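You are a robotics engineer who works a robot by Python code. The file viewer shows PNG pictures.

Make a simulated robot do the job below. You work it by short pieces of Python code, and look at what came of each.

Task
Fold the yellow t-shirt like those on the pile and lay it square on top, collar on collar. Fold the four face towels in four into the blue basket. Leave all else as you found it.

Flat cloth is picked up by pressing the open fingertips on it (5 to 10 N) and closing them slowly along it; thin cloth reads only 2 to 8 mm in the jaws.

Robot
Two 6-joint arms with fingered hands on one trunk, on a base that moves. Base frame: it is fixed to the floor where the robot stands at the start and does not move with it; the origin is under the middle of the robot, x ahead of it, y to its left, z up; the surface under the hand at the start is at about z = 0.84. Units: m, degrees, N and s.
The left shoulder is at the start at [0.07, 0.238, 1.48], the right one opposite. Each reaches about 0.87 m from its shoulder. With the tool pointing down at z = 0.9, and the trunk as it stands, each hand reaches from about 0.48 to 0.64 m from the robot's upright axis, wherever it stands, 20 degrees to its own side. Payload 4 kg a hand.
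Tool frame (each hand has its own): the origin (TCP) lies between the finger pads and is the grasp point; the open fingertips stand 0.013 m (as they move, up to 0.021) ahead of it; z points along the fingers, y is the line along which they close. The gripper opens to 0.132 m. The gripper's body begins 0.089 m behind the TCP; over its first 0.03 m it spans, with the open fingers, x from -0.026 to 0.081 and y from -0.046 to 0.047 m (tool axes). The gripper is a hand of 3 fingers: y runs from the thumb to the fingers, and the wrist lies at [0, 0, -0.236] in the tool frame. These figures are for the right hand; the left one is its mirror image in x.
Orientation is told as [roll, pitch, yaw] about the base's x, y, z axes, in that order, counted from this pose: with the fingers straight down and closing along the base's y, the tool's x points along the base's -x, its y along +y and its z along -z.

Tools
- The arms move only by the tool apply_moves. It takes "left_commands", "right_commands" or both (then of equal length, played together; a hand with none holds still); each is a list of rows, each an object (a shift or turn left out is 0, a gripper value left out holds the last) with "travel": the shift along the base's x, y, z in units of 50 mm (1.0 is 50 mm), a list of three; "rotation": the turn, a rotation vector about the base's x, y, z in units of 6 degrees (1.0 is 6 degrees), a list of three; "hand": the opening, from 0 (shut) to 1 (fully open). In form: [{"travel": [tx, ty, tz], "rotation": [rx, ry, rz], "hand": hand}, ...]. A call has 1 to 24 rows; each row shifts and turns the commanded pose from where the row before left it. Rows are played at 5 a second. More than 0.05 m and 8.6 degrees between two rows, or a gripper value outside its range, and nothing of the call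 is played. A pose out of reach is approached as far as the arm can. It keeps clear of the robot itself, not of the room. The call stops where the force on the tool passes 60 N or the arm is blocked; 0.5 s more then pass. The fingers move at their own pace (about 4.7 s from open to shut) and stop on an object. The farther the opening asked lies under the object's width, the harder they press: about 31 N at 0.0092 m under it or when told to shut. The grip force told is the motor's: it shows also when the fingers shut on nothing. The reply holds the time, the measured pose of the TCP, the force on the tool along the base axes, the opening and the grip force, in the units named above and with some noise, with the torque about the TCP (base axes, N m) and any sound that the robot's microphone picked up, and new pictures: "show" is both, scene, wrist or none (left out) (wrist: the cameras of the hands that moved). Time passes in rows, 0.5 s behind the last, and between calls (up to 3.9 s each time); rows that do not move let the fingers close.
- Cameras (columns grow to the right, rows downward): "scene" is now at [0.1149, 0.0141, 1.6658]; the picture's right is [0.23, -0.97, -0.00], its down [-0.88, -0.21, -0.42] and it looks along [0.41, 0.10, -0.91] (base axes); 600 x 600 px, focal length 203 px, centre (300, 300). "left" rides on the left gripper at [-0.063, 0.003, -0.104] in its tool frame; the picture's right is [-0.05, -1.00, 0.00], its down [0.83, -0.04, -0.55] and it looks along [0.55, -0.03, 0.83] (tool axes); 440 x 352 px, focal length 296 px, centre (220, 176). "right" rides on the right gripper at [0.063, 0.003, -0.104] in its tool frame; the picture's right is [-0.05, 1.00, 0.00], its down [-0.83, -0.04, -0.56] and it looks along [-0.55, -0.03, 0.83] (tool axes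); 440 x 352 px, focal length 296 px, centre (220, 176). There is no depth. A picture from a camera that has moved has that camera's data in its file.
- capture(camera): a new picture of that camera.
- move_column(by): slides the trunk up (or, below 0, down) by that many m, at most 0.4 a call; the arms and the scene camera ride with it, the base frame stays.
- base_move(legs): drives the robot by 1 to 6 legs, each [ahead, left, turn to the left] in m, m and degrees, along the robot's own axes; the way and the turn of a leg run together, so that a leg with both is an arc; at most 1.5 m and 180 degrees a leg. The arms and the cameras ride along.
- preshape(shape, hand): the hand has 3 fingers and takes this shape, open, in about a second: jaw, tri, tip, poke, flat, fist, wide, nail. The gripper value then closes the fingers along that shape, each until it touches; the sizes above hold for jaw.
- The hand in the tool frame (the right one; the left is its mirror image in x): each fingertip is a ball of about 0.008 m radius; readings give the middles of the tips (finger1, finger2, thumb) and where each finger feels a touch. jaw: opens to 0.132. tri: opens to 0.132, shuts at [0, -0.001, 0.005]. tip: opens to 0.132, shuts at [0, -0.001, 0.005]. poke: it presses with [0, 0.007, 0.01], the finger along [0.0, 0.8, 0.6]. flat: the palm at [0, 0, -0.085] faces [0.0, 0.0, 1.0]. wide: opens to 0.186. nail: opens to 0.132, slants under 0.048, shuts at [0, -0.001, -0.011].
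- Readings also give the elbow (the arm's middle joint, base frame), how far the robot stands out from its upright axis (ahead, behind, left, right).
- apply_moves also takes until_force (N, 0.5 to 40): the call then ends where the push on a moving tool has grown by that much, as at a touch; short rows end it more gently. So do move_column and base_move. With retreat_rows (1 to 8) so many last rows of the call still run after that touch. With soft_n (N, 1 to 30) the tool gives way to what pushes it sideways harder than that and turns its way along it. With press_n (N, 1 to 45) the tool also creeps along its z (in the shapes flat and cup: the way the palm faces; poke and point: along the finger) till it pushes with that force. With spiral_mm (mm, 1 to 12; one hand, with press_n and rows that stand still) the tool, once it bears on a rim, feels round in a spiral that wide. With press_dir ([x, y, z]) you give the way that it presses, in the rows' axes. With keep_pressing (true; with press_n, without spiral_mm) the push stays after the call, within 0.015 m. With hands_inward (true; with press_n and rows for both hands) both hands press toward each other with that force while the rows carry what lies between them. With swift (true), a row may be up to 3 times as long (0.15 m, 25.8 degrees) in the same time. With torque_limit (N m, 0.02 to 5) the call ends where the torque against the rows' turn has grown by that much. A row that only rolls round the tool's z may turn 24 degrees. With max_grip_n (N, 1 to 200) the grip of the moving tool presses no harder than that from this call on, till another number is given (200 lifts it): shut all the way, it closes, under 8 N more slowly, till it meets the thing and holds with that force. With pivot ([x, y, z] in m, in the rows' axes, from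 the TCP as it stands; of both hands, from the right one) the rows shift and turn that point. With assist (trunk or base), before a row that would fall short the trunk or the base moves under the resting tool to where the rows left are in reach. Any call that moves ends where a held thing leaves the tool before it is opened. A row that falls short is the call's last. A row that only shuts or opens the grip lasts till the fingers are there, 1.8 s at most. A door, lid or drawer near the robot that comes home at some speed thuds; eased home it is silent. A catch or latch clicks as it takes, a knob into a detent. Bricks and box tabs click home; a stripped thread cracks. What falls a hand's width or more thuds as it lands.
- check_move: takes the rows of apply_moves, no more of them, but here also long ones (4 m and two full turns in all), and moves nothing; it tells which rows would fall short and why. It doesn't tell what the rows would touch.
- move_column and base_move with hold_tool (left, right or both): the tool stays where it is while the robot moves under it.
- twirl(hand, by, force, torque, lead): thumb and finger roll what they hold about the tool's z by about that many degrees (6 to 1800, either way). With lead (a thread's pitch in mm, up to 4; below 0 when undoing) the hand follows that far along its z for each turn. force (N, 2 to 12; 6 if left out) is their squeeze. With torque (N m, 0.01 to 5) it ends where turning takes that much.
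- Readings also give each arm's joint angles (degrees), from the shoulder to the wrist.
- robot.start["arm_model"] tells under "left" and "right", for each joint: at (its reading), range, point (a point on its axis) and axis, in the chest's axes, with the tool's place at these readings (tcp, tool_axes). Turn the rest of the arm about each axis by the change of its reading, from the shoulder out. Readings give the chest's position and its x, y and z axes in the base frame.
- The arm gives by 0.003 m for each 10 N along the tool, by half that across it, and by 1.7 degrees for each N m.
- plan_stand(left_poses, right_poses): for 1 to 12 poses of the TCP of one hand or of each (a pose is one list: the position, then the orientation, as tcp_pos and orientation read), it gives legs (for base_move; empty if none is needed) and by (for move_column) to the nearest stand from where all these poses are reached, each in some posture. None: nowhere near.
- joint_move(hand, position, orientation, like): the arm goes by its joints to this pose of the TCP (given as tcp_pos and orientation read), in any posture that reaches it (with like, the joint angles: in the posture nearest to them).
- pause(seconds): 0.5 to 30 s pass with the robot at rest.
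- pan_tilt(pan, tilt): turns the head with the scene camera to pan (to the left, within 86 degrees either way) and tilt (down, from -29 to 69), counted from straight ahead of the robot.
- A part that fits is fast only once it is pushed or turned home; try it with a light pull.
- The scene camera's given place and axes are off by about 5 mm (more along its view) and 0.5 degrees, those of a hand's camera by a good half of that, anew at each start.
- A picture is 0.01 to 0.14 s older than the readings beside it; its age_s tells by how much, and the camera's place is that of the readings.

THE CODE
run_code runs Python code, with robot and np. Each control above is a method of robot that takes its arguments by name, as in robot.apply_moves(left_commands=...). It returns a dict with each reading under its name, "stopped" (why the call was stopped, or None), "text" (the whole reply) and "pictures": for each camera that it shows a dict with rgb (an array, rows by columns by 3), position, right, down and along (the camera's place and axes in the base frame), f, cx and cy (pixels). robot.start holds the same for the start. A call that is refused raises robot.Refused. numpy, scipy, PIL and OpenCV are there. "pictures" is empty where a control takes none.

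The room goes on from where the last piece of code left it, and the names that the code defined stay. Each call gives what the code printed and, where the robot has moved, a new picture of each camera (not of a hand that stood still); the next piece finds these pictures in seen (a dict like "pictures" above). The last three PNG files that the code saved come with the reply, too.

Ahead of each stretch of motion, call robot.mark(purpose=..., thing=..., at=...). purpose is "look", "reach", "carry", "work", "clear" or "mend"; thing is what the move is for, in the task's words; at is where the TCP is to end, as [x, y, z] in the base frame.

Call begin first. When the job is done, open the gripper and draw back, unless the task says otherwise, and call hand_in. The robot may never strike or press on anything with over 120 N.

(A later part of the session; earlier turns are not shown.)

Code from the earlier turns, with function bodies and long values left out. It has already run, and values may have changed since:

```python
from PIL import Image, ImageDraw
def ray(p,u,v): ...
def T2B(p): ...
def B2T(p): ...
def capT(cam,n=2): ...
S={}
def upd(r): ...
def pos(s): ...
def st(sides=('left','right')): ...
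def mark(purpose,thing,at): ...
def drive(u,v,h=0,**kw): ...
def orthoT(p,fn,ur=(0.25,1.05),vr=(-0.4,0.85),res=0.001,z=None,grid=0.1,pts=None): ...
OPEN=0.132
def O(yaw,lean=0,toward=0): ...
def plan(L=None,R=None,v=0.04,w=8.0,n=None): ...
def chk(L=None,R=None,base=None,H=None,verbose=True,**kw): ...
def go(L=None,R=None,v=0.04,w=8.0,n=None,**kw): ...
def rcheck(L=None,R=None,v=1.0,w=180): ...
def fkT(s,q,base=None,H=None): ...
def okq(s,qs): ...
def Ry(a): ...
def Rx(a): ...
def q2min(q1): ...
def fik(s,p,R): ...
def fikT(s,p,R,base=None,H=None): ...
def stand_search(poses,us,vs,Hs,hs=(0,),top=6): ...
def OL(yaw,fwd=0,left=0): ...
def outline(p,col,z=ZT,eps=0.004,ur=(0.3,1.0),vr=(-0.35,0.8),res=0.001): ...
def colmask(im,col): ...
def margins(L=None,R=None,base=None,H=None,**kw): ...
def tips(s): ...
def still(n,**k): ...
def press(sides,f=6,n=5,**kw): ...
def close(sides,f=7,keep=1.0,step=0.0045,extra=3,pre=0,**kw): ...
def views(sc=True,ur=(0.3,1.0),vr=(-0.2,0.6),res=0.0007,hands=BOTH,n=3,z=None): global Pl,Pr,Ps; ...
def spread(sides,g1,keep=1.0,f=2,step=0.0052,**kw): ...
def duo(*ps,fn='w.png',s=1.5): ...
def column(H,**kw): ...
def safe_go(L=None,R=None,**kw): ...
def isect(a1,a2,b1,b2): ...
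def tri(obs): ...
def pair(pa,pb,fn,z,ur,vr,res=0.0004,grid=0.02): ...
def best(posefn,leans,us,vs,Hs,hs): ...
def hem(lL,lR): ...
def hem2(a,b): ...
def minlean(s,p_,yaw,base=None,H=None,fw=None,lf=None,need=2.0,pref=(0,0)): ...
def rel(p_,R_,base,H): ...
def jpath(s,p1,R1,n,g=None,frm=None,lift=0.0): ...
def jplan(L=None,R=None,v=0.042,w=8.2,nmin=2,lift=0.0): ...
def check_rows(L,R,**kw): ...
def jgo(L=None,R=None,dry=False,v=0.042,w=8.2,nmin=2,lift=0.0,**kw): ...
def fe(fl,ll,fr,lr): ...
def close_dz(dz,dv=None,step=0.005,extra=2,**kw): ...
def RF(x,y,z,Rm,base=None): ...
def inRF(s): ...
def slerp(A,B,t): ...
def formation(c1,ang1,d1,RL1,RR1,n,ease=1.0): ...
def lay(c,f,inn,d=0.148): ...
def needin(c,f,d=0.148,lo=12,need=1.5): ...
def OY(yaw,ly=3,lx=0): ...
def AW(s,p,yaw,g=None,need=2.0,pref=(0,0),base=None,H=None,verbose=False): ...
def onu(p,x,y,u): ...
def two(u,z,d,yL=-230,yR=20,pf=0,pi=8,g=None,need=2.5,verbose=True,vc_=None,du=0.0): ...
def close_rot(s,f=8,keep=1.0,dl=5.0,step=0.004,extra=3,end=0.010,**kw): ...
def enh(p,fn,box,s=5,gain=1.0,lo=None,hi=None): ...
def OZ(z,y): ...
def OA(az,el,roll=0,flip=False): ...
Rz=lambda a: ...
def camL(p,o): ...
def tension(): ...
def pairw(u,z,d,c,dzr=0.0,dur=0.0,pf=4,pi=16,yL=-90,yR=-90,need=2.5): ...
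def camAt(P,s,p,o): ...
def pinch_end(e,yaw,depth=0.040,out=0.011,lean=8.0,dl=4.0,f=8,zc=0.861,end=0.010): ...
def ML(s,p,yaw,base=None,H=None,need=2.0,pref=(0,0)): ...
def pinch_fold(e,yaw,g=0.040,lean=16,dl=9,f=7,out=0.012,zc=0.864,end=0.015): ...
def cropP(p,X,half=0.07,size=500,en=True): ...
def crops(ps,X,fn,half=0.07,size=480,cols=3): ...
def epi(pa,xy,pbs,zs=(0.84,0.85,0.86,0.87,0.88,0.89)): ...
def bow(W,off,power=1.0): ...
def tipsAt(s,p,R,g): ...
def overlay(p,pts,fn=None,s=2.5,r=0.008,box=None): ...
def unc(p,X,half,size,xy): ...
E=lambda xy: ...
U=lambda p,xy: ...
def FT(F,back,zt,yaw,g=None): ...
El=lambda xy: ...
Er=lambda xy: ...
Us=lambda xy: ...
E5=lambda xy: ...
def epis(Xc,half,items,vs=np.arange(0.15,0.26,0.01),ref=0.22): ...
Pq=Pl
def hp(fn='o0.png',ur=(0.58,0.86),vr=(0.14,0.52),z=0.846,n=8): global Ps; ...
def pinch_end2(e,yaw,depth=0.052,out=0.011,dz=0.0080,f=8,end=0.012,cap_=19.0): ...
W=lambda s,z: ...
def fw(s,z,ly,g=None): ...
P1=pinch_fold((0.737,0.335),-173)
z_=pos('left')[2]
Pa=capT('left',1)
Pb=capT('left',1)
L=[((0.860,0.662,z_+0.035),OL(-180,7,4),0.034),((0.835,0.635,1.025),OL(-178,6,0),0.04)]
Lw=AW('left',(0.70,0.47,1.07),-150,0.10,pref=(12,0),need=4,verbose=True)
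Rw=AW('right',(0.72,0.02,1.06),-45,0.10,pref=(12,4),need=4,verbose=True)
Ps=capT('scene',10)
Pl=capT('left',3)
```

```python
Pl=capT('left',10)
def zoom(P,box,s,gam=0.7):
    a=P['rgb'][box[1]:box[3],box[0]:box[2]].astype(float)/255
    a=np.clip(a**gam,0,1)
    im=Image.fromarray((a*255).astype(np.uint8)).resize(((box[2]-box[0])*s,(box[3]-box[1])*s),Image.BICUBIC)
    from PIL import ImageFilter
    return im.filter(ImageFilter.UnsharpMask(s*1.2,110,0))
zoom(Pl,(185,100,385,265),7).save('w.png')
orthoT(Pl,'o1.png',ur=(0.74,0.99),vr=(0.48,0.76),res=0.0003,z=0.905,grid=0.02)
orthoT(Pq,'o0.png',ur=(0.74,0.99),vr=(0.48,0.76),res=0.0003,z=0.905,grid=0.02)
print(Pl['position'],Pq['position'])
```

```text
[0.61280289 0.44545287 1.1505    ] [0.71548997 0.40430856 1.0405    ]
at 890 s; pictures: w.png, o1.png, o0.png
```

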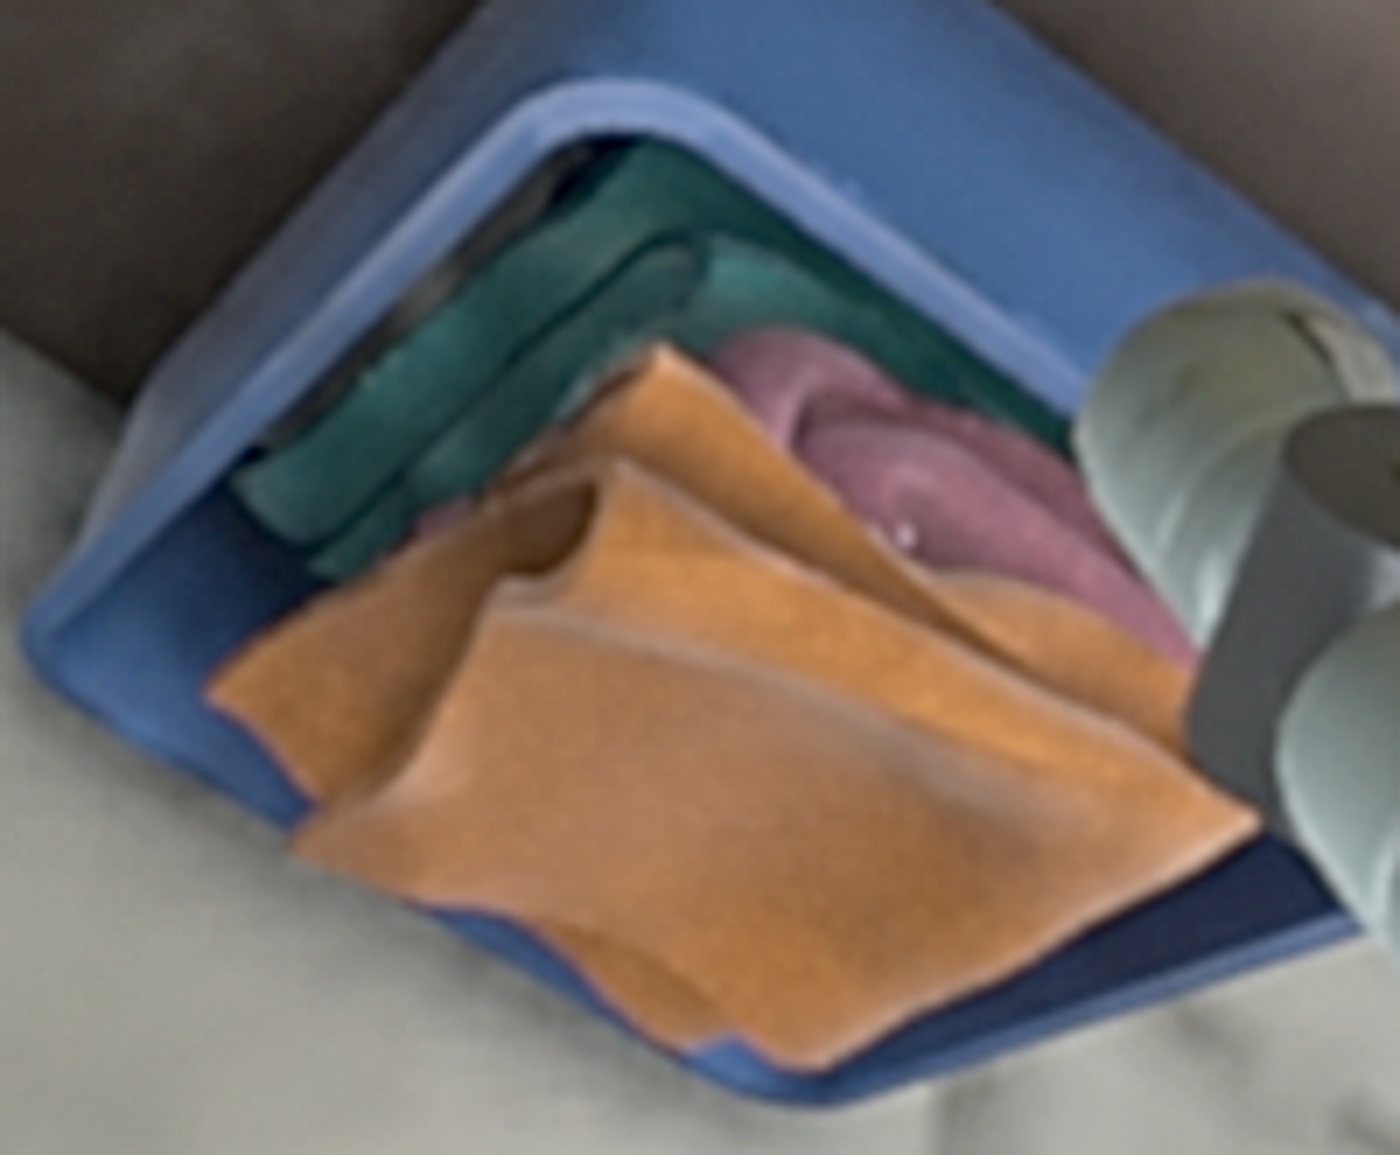

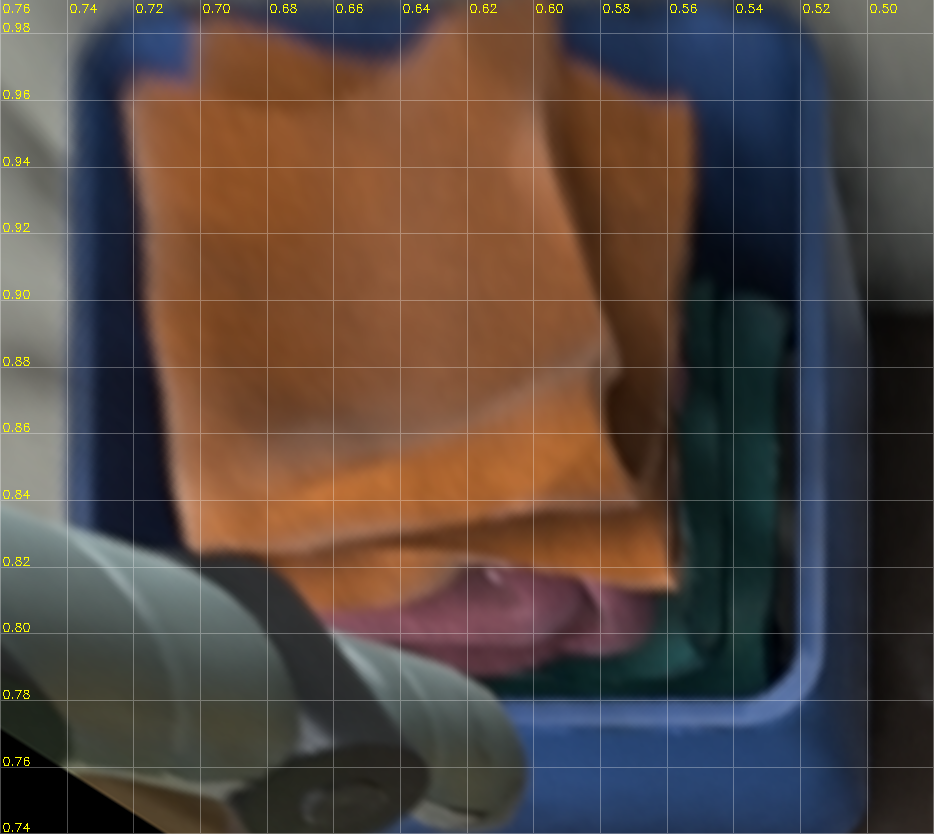

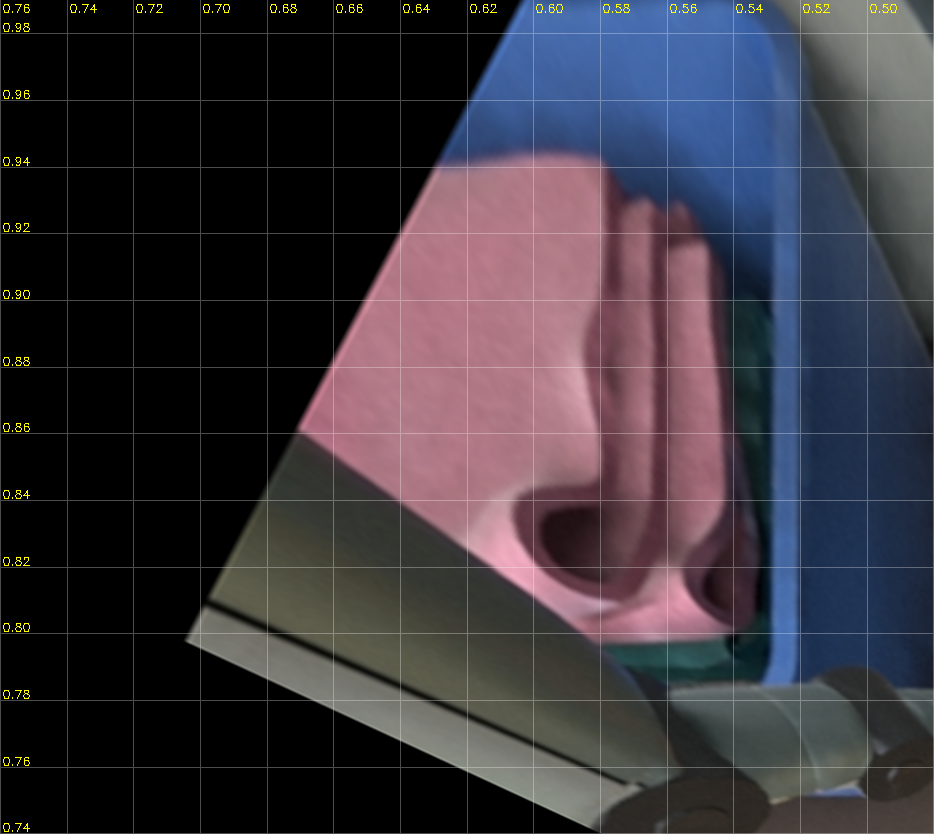

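```python
mark('look','pink face towel',(0.775,0.60,0.995))
L=[((0.775,0.60,0.995),OL(-180,24,0),0.085)]
print(margins(L,None)); safe_go(L,None,v=0.03); st()
Pn=capT('left',10); print(Pn['position'])
zoom(Pn,(80,20,380,260),4).save('w.png')
orthoT(Pn,'o1.png',ur=(0.74,0.99),vr=(0.48,0.76),res=0.0003,z=0.905,grid=0.02)
```

```text
{'left': (9.6, 0, 5)}
left pos [0.7753 0.6006 0.994 ] ori [ -0.2  23.9 180. ] F [0.3 0.5 0.8] open 0.0828 grip 0.0 q [12.6, 26.2, 0.0, 98.7, 25.4, -86.4, -86.1]
right pos [0.7202 0.021  1.0597] ori [ 18.5  -9.7 -46.4] F [-2.  -0.3  0.3] open 0.0984 grip 0.0 q [13.2, -1.6, 0.0, 118.2, 4.8, -111.3, -42.7]
t 892.1 base [0.21  0.229 0.1  ] H 1.4005 stopped: None
[0.67646407 0.59657992 1.0643    ]
at 892 s; pictures: scene, left, w.png, o1.png
```

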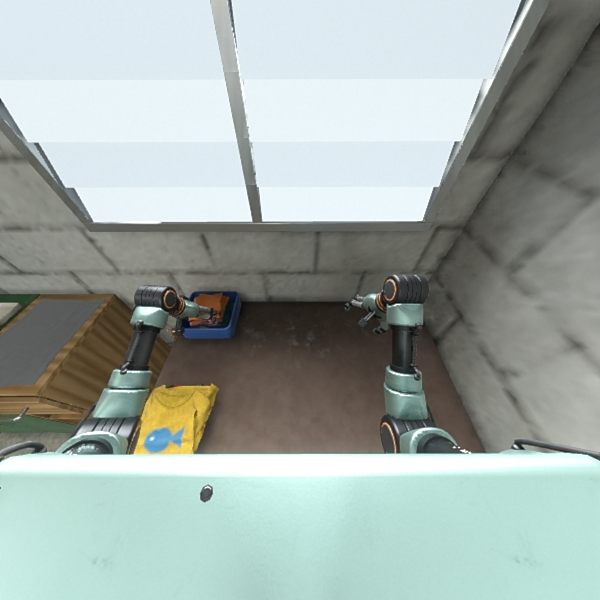

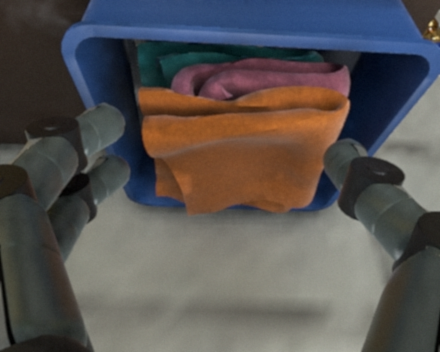

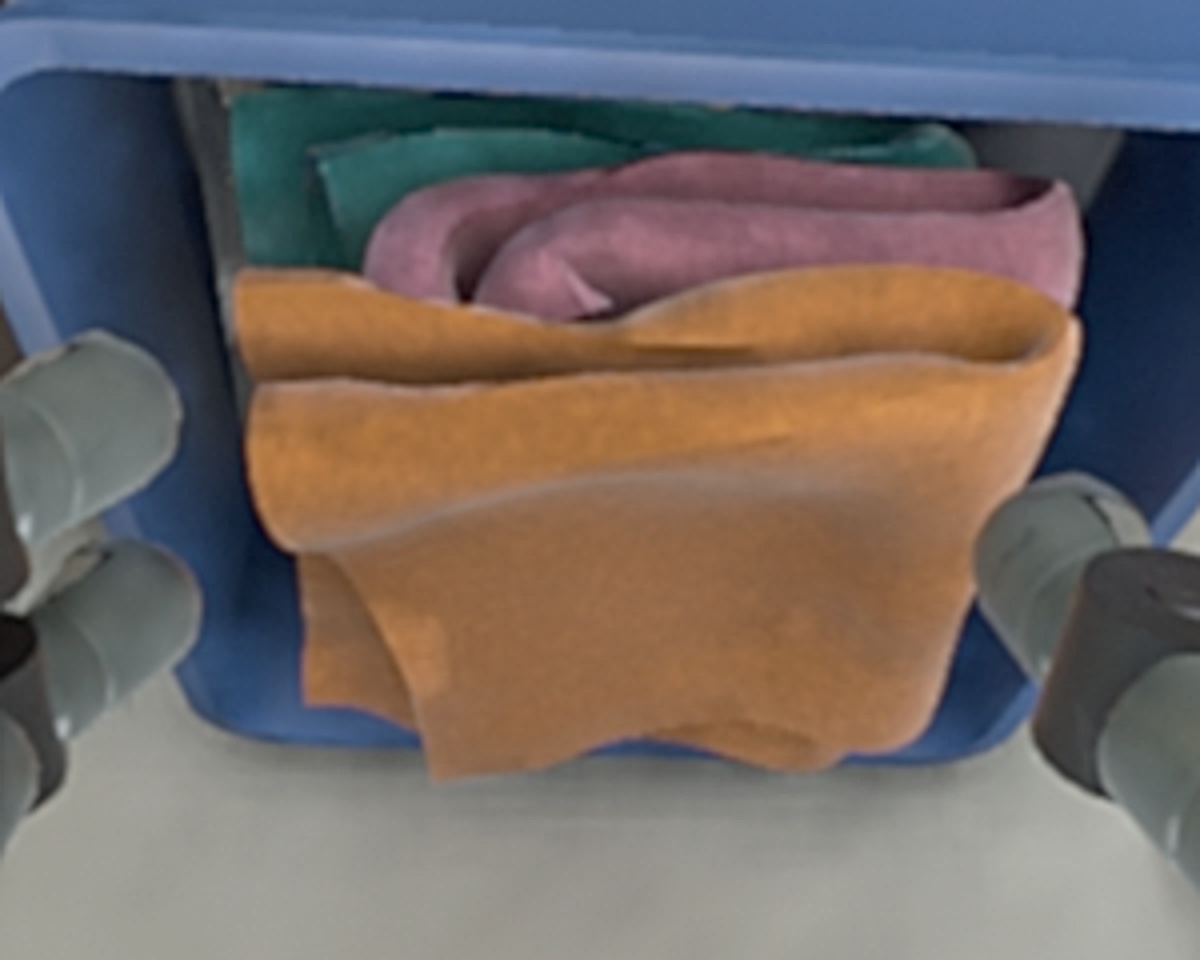

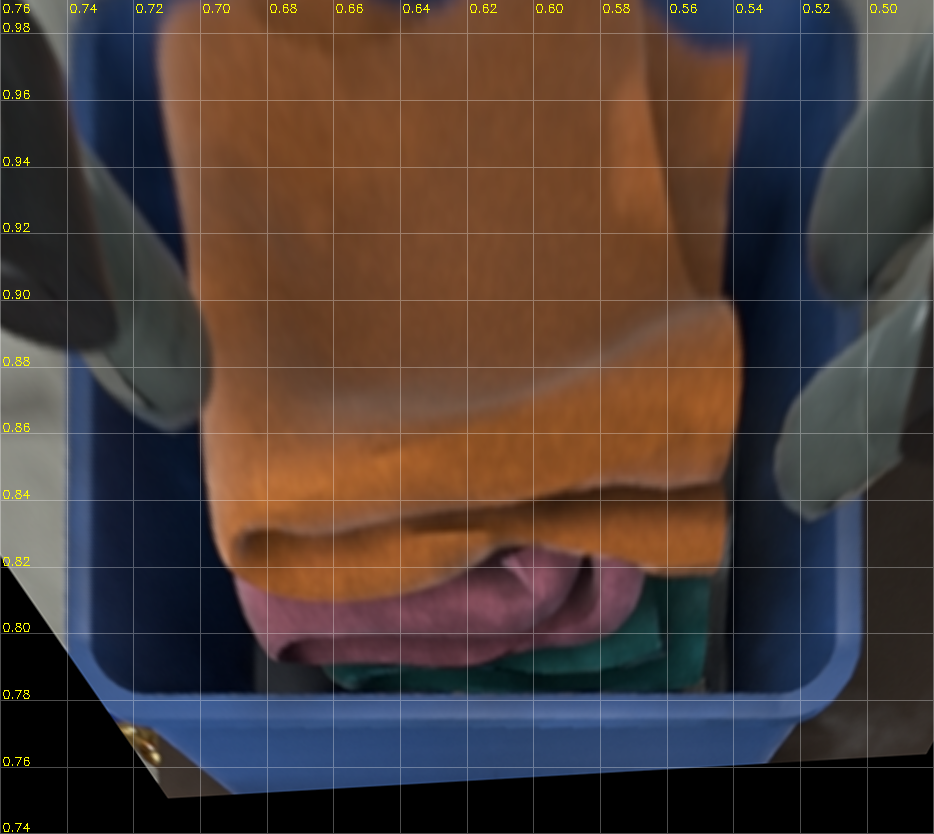

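```python
def T3(*o):
    r=tri(o); return r
Z=lambda x,y:(80+x/4,20+y/4); Z2=lambda x,y:(185+x/7,100+y/7)
for nm,a,b in [('orange fold near',Z(1080,325),Z2(1258,820)),('orange low near right',Z(240,272),Z2(660,345)),('orange low far right',Z(305,703),Z2(207,690)),('orange up far right',Z(435,780),Z2(292,850)),('orange up near right',Z(258,385),Z2(620,460)),('pink tip',Z(605,303),Z2(907,535)),('orange fold far',Z(920,740),Z2(810,1068))]:
    try: print(nm,T3((Pn,*a),(Pl,*b)))
    except Exception as ex: print(nm,ex)
# thumb knuckle in the tool frame (picture at opening 0.039)
cam=np.array([-0.063,0.003,-0.104]); r_=np.array([-0.05,-1,0]); d_=np.array([0.83,-0.04,-0.55]); a__=np.array([0.55,-0.03,0.83])
def tl_(px,py,x):
    ray_=r_*(px-220)/296+d_*(py-176)/296+a__; t=(x-cam[0])/ray_[0]; return (cam+t*ray_).round(4)
print('tip',tl_(291,158,0),'knuckle',tl_(329,163,-0.009),'2nd',tl_(414,217,-0.010),'knuckle radius px',(354-304)/2)
```

```text
orange fold near too many values to unpack (expected 2)
orange low near right too many values to unpack (expected 2)
orange low far right too many values to unpack (expected 2)
orange up far right too many values to unpack (expected 2)
orange up near right too many values to unpack (expected 2)
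pink tip too many values to unpack (expected 2)
orange fold far too many values to unpack (expected 2)
tip [ 0.     -0.0316  0.0076] knuckle [-0.009  -0.0402 -0.0108] 2nd [-0.01   -0.0549 -0.0408] knuckle radius px 25.0
at 892 s; pictures: none, as the robot has not moved
```

```python
for nm,a,b in [('orange fold near',Z(1080,325),Z2(1258,820)),('orange low near right',Z(240,272),Z2(660,345)),('orange low far right',Z(305,703),Z2(207,690)),('orange up far right',Z(435,780),Z2(292,850)),('orange up near right',Z(258,385),Z2(620,460)),('pink tip',Z(605,303),Z2(907,535)),('orange fold far',Z(920,740),Z2(810,1068)),('teal up near right',Z(315,152),Z2(715,240))]:
    print(nm,tri([(Pn,np.array(a)),(Pl,np.array(b))]))
for nm,a in [('pink fold near low',Z(1060,180)),('pink fold near',Z(1082,240)),('pink/orange notch',Z(1075,310))]:
    d=ray(Pn,*a); print(nm,[np.round(Pn['position']+d*(u_-Pn['position'][0])/d[0],4).tolist() for u_ in (0.795,0.805)])
```

```text
orange fold near (array([0.8083, 0.6838, 0.9217]), [3.0, 1.6])
orange low near right (array([0.8029, 0.5506, 0.9204]), [2.4, 1.4])
orange low far right (array([0.9305, 0.5443, 0.9265]), [1.7, 1.3])
orange up far right (array([0.9421, 0.5762, 0.9403]), [1.5, 1.1])
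orange up near right (array([0.8123, 0.5542, 0.9354]), [1.8, 1.1])
pink tip (array([0.8126, 0.6078, 0.9125]), [2.2, 1.3])
orange fold far (array([0.9225, 0.6907, 0.9344]), [1.5, 1.1])
teal up near right (array([0.806 , 0.5575, 0.8868]), [1.7, 1.0])
pink fold near low [[0.795, 0.6797, 0.9004], [0.805, 0.6867, 0.8866]]
pink fold near [[0.795, 0.6801, 0.9148], [0.805, 0.6872, 0.9022]]
pink/orange notch [[0.795, 0.6756, 0.9305], [0.805, 0.6823, 0.9192]]
at 892 s; pictures: none, as the robot has not moved
```

```python
mark('mend','orange face towel',(0.863,0.669,0.931))
Rp=OL(-180,6,-12)
L=[((0.85,0.66,0.985),OL(-180,10,-9),0.045),((0.863,0.669,0.958),Rp,0.039)]
print(margins(L+[((0.863,0.669,0.929),Rp,0.039),((0.863,0.658,0.929),OL(-180,6,-19),0.039)],None))
safe_go(L,None,v=[0.025,0.016]); Pa=capT('left',2)
safe_go([((0.863,0.669,0.932),Rp,None)],None,v=0.006,until_force=5)
print(tips('left').round(4).tolist(),B2T(S['left_ft_force']).round(1),S['stopped'],S['left_opening'])
P1=capT('left',3)
Image.fromarray(np.hstack([Pa['rgb'],P1['rgb']])).resize((1760,704),Image.LANCZOS).save('w.png')
```

```text
{'left': (-25.3, 5, 6)}
left hand would fall short: row 2 (row 2: the arm is stretched; short by 0.007 m and 1.0 degrees; the last pose is in reach with the trunk moved by -0.05 m; with assist the robot looks for a place from which the rows are in reach)
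left fingertips at the last pose, as now bent (base frame): [[0.98, 0.384, 0.961], [1.003, 0.378, 0.965], [1.017, 0.477, 0.943]]
{'left': (-15.5, 3, 4)}
Traceback (most recent call last):
  File "code344", line 5, in <module>
    safe_go(L,None,v=[0.025,0.016]); Pa=capT('left',2)
    ~~~~~~~^^^^^^^^^^^^^^^^^^^^^^^^
  File "code31", line 9, in safe_go
    print(c['text']); print(margins(L,R)); raise RuntimeError('out of reach')
                                           ^^^^^^^^^^^^^^^^^^^^^^^^^^^^^^^^^^
RuntimeError: out of reach
at 892 s; pictures: scene
```

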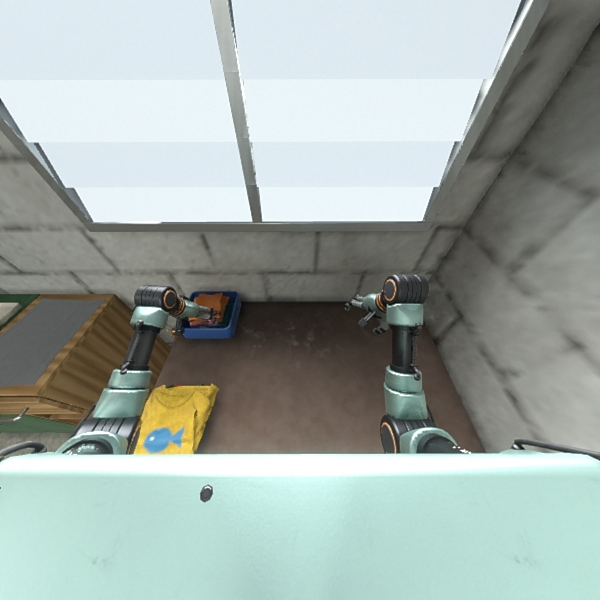

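```python
for f_ in (6,9,12):
  ps_=[('left',(0.863,0.669,0.929),OL(-180,f_,-12)),('left',(0.863,0.658,0.927),OL(-180,f_,-18)),('left',(0.863,0.56,1.04),OL(-180,f_,-6)),('left',(0.863,0.575,0.94),OL(-180,f_,6)),('left',(0.863,0.70,1.03),OL(-180,f_,0))]
  for b,H in [((0.21,0.229,0),1.30),((0.21,0.229,0),1.34),((0.21,0.33,0),1.40),((0.21,0.38,0),1.40),((0.21,0.42,0),1.40),((0.21,0.33,0),1.35)]:
    print(f_,b,H,[round(float(fikT(s,p,R_,b,H)[1]),1) for s,p,R_ in ps_])
print(S['stands out'])
```

```text
6 (0.21, 0.229, 0) 1.3 [7.3, 4.6, 0.9, 13.4, 10.1]
6 (0.21, 0.229, 0) 1.34 [3.1, -12.5, 5.6, 15.2, 11.7]
6 (0.21, 0.33, 0) 1.4 [7.8, 5.6, 11.6, 12.9, 15.1]
6 (0.21, 0.38, 0) 1.4 [10.2, 8.9, 12.0, 9.2, 14.0]
6 (0.21, 0.42, 0) 1.4 [11.3, 10.3, 8.2, 5.6, 13.1]
6 (0.21, 0.33, 0) 1.35 [11.8, 10.5, 4.9, 14.2, 9.1]
9 (0.21, 0.229, 0) 1.3 [10.0, 8.1, 2.1, 14.5, 10.7]
9 (0.21, 0.229, 0) 1.34 [7.3, 4.3, 6.8, 16.8, 13.6]
9 (0.21, 0.33, 0) 1.4 [10.3, 8.7, 12.8, 13.4, 16.7]
9 (0.21, 0.38, 0) 1.4 [12.3, 11.2, 12.0, 8.2, 15.2]
9 (0.21, 0.42, 0) 1.4 [13.2, 12.3, 7.2, 4.4, 14.3]
9 (0.21, 0.33, 0) 1.35 [13.7, 12.5, 6.0, 13.5, 10.3]
12 (0.21, 0.229, 0) 1.3 [12.0, 10.5, 3.5, 16.0, 11.8]
12 (0.21, 0.229, 0) 1.34 [9.8, 7.8, 8.3, 18.2, 15.3]
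12 (0.21, 0.33, 0) 1.4 [12.2, 10.8, 14.3, 12.5, 18.2]
12 (0.21, 0.38, 0) 1.4 [14.0, 13.0, 11.2, 7.0, 16.7]
12 (0.21, 0.42, 0) 1.4 [14.8, 14.0, 6.2, 3.0, 15.8]
12 (0.21, 0.33, 0) 1.35 [15.3, 14.3, 7.5, 12.7, 11.7]
[0.59, 0.27, 0.45, 0.29]
at 892 s; pictures: none, as the robot has not moved
```

```python
r=drive(0.207,0.34,0); st()
Rp=OL(-180,7,-12)
L=[((0.845,0.675,0.98),OL(-180,11,-9),0.05),((0.863,0.669,0.96),Rp,0.039)]
print(margins(L+[((0.863,0.669,0.929),Rp,0.039),((0.863,0.658,0.929),OL(-180,7,-19),0.039)],None))
safe_go(L,None,v=[0.016,0.008]); Pa=capT('left',3); print(S['left_opening'])
Image.fromarray(Pa['rgb']).resize((880,704),Image.LANCZOS).save('w.png')
orthoT(Pa,'o1.png',ur=(0.78,0.98),vr=(0.54,0.76),res=0.00025,z=0.925,grid=0.02)
```

```text
left pos [0.7733 0.7107 0.9938] ori [ -0.2  23.9 180. ] F [0.4 0.6 0.8] open 0.0828 grip 0.1 q [12.6, 26.1, 0.0, 98.7, 25.4, -86.4, -86.0]
right pos [0.7173 0.1315 1.0598] ori [ 18.5  -9.7 -46.5] F [-2.4 -0.7  0.5] open 0.0984 grip 0.2 q [13.2, -1.6, 0.0, 118.2, 4.7, -111.3, -42.7]
t 894.0 base [0.207 0.343 0.   ] H 1.4005 stopped: None
{'left': (5.3, 5, 6)}
0.0382
at 897 s; pictures: scene, right, left, w.png, o1.png
```

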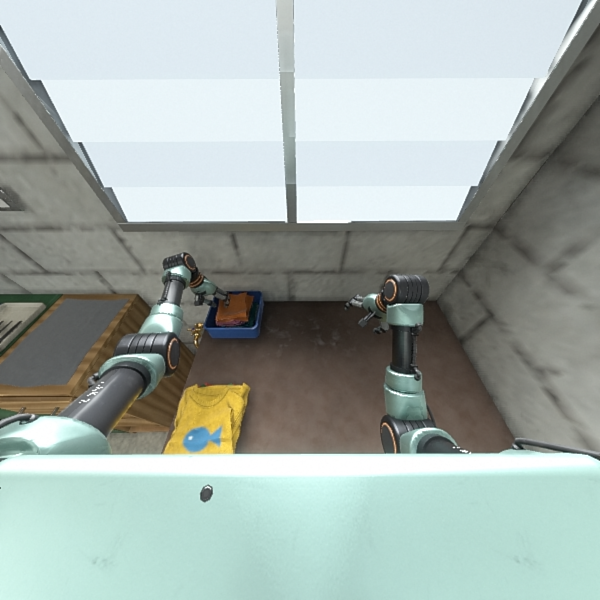

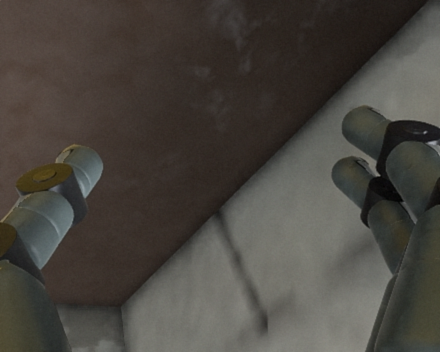

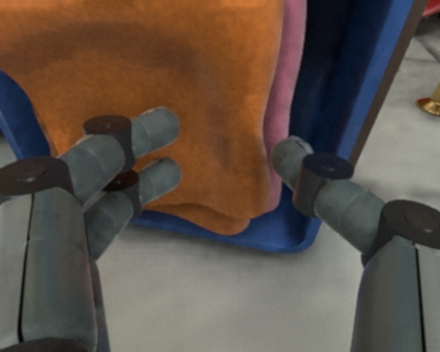

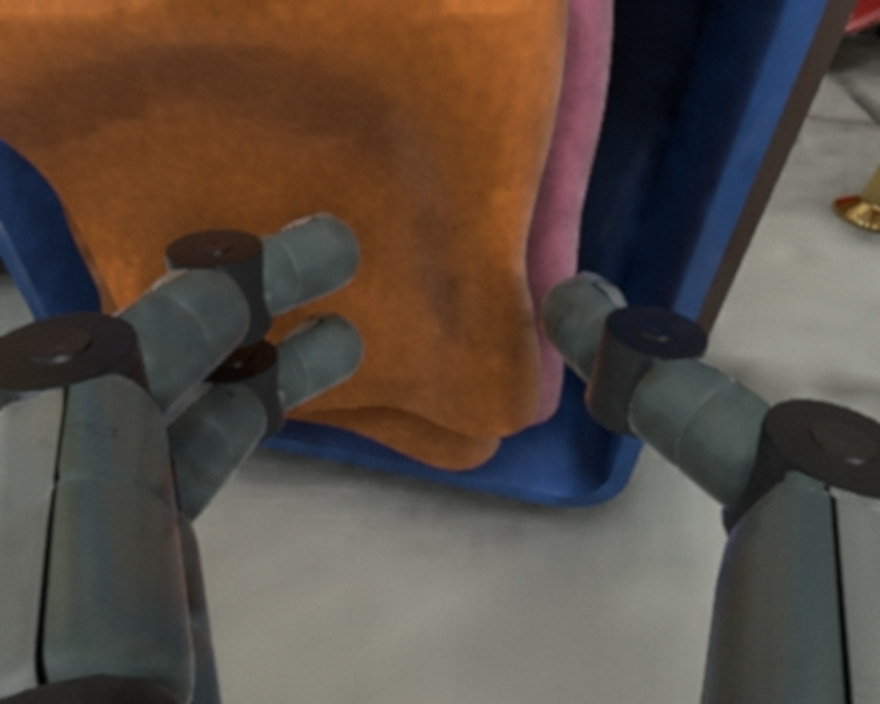

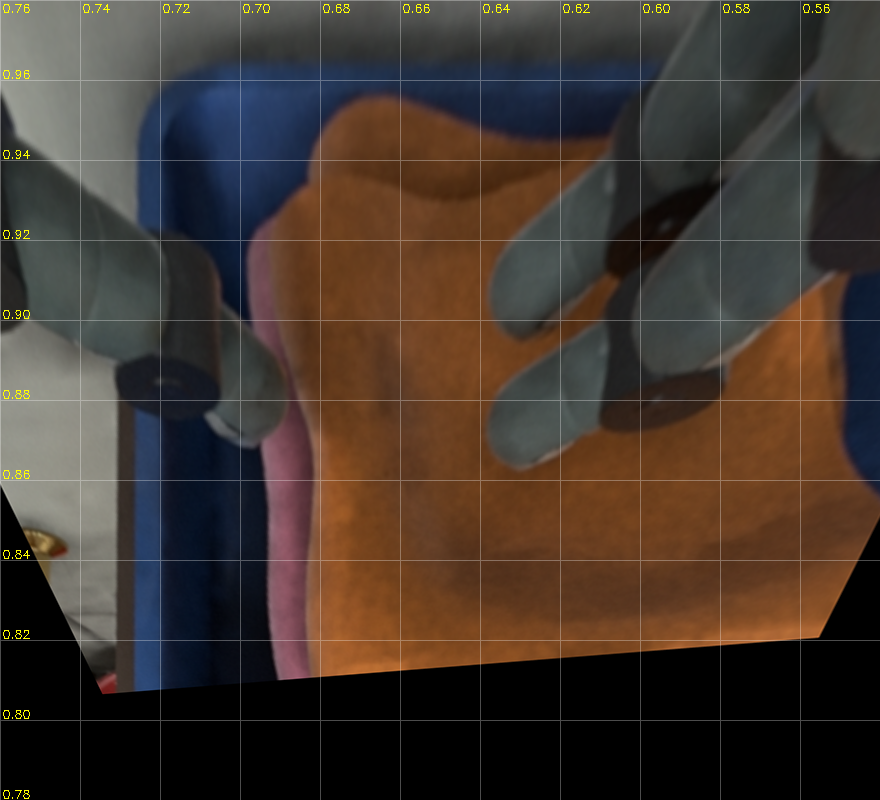

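```python
Rp=OL(-180,7,-9)
safe_go([((0.863,0.6665,0.931),Rp,None)],None,v=0.007,until_force=5)
print(tips('left').round(4).tolist(),B2T(S['left_ft_force']).round(1),S['stopped'],S['left_opening'])
print([l for l in S['text'].split('\n') if 'touch' in l])
P1=capT('left',3)
Image.fromarray(P1['rgb']).resize((1100,880),Image.LANCZOS).save('w.png')
```

```text
[[0.8526, 0.639, 0.9295], [0.8764, 0.6387, 0.9324], [0.8645, 0.6929, 0.9235]] [0.2 0.3 1.6] None 0.0382
[]
at 898 s; pictures: scene, left, w.png
```

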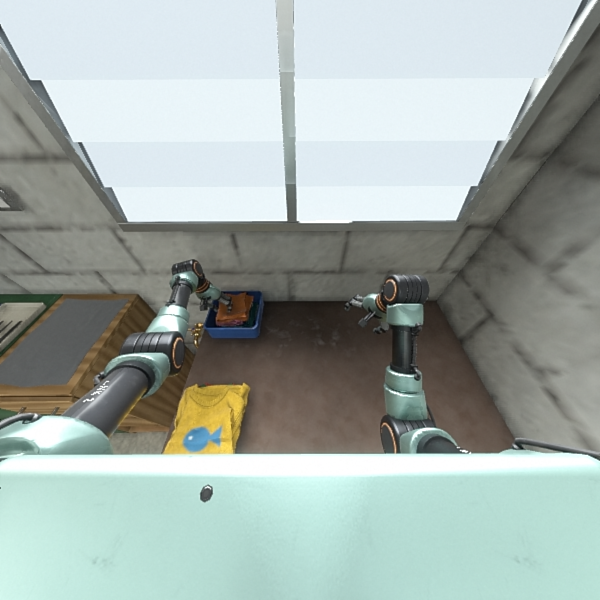

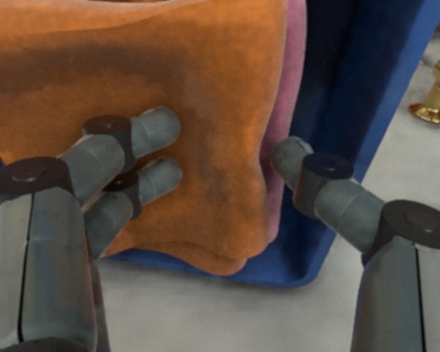

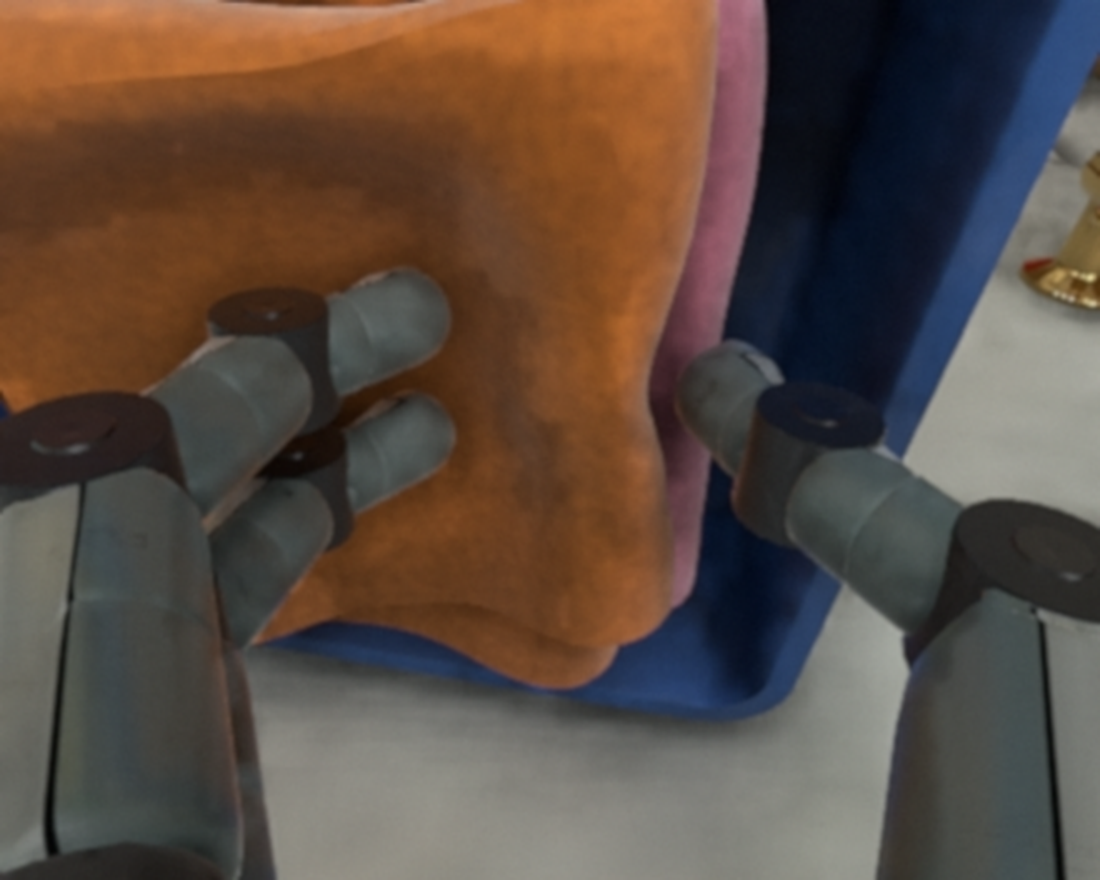

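```python
safe_go([((0.863,0.6665,0.9265),OL(-180,7,-6),None)],None,v=0.005,until_force=6)
print(tips('left').round(4).tolist(),B2T(S['left_ft_force']).round(1),S['stopped'])
g=S['left_opening']; n=10; end=0.015; m=6; y=np.array([0,-1.0,0]); ax=np.array([y[1],-y[0],0]); rows=[]
for i in range(n):
    on=1.0 if i<m else 0.0
    rows.append({'travel':(T2B((y*(g-end)/2+np.array([0,0,-0.002]))/m*on)/0.05).tolist(),'rotation':(T2B(ax)*6/m*on/6).tolist(),'hand':float(max(0,g*(1-(i+1)/n))/OPEN)})
upd(robot.apply_moves(left_commands=rows+still(3,hand=0.0)))
print('closed',tips('left').round(4).tolist(),S['left_opening'],S['left_gripper_force'],B2T(S['left_ft_force']).round(1))
P2=capT('left',3); Image.fromarray(P2['rgb']).resize((1100,880),Image.LANCZOS).save('w.png')
```

```text
[[0.8509, 0.6382, 0.9212], [0.8749, 0.6389, 0.9255], [0.863, 0.6935, 0.9194]] [0.4 0.6 1.8] None
closed [[0.852, 0.6425, 0.9218], [0.8748, 0.6425, 0.9241], [0.863, 0.6646, 0.9215]] 0.0131 30.7 [0.5 1.2 2.1]
at 903 s; pictures: scene, left, w.png
```

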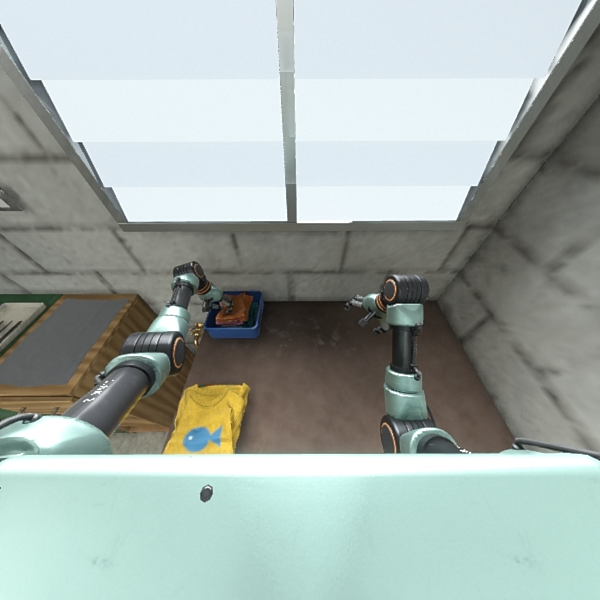

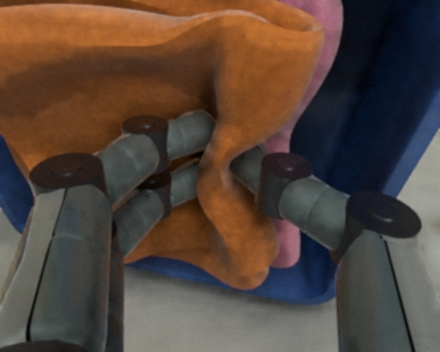

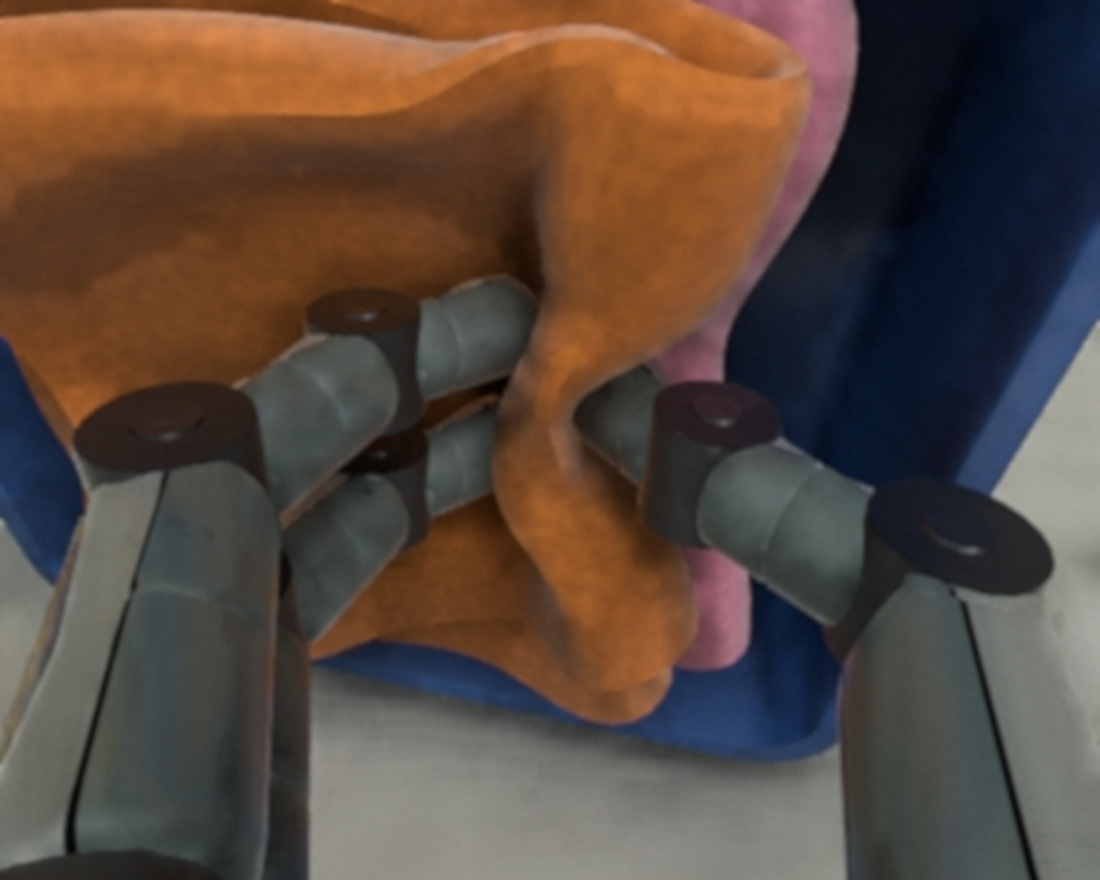

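```python
safe_go([((0.863,0.648,0.955),OL(-180,7,-11),None)],None,v=0.01); st()
P2=capT('left',3); Image.fromarray(P2['rgb']).resize((1100,880),Image.LANCZOS).save('w.png')
Ps=capT('scene',6); Image.fromarray(cropP(Ps,np.array([0.86,0.61,0.92]),0.17,800)).save('o0.png')
```

```text
left pos [0.8631 0.6474 0.9548] ori [  11.     6.8 -179.2] F [ 0.6 -0.3  0.6] open 0.0131 grip 30.8 q [44.4, 12.2, 0.0, 48.4, 20.5, -87.9, -97.6]
right pos [0.7175 0.1306 1.0597] ori [ 18.5  -9.7 -46.5] F [-1.9 -0.3  0.3] open 0.0984 grip 0.1 q [13.1, -1.6, 0.0, 118.4, 4.7, -111.4, -42.7]
t 904.1 base [0.207 0.343 0.   ] H 1.4005 stopped: None
at 904 s; pictures: scene, left, w.png, o0.png
```

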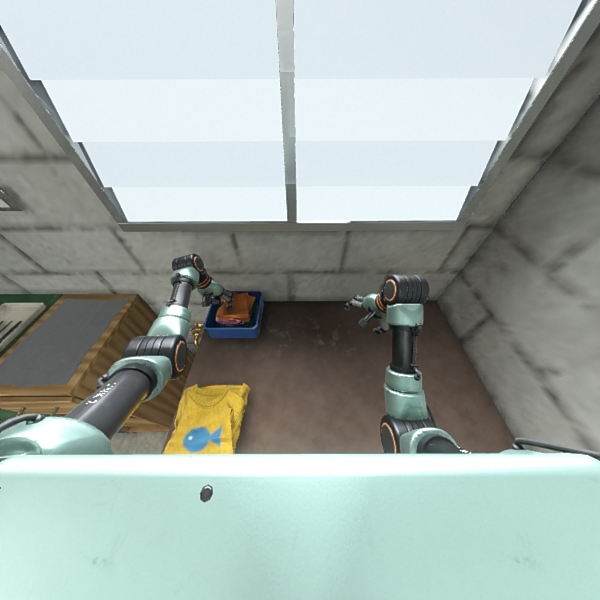

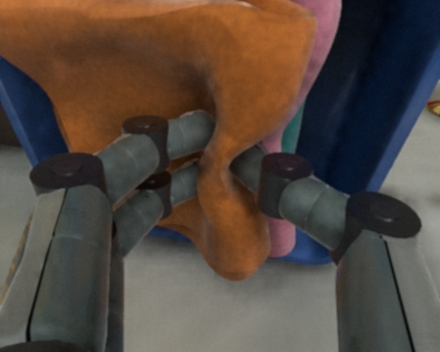

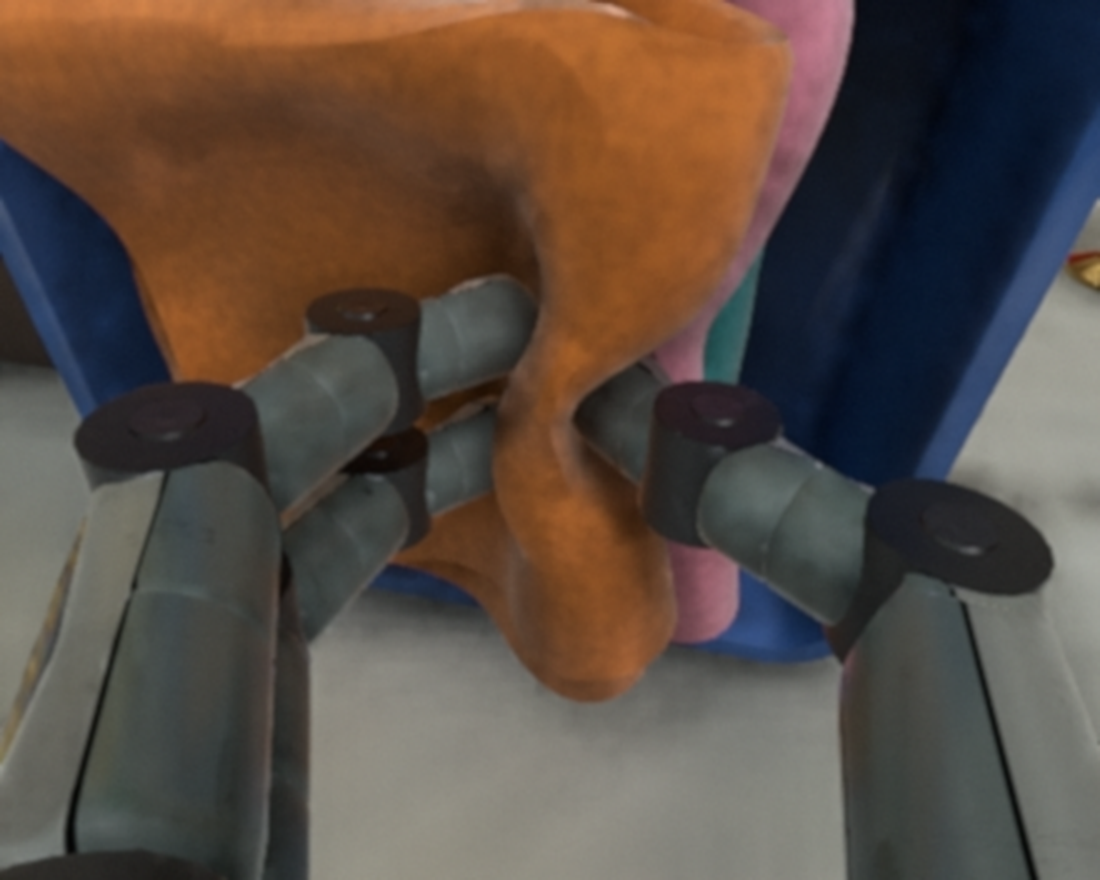

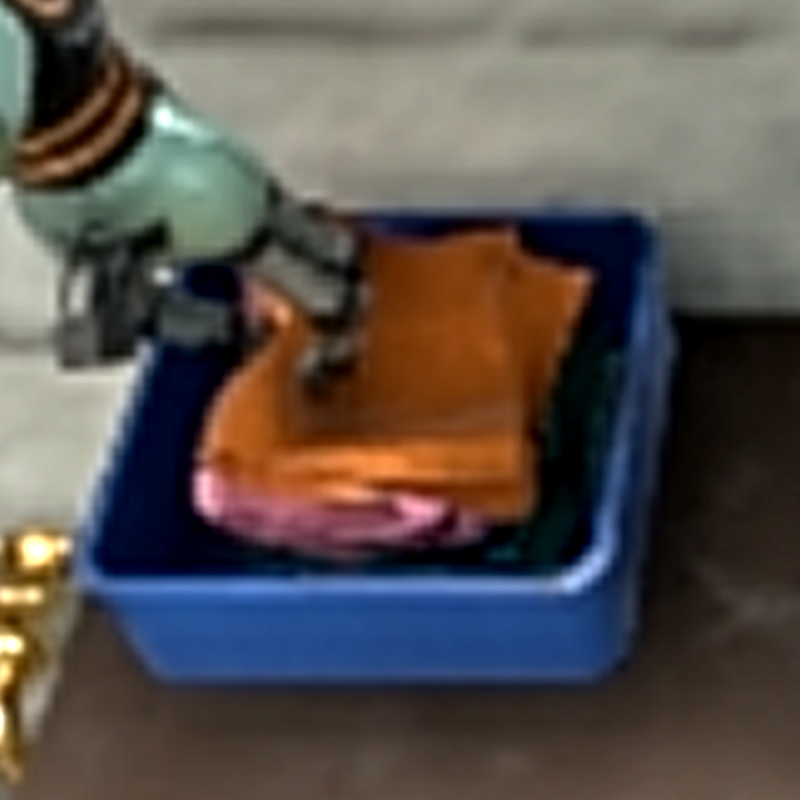

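```python
safe_go([((0.863,0.652,0.943),OL(-180,7,-9),None)],None,v=0.01)
safe_go([((0.863,0.6545,0.943),OL(-180,7,-9),0.020)],None,n=1); st()
P2=capT('left',3); Image.fromarray(P2['rgb']).resize((1100,880),Image.LANCZOS).save('w.png'); print(tips('left').round(4))
Ps=capT('scene',6); Image.fromarray(cropP(Ps,np.array([0.86,0.61,0.92]),0.17,800)).save('o0.png')
```

```text
left pos [0.8622 0.6548 0.9431] ori [   9.1    7.2 -179.4] F [0.4 0.3 0.5] open 0.0182 grip 0.2 q [43.9, 12.1, 0.0, 47.5, 18.6, -85.9, -98.1]
right pos [0.7175 0.1306 1.0596] ori [ 18.5  -9.7 -46.5] F [-1.9 -0.4  0.3] open 0.0984 grip 0.0 q [13.1, -1.6, 0.0, 118.4, 4.7, -111.4, -42.7]
t 905.9 base [0.207 0.343 0.   ] H 1.4005 stopped: None
[[0.8506 0.6382 0.9393]
 [0.8752 0.6383 0.9424]
 [0.862  0.6699 0.9372]]
at 907 s; pictures: scene, left, w.png, o0.png
```

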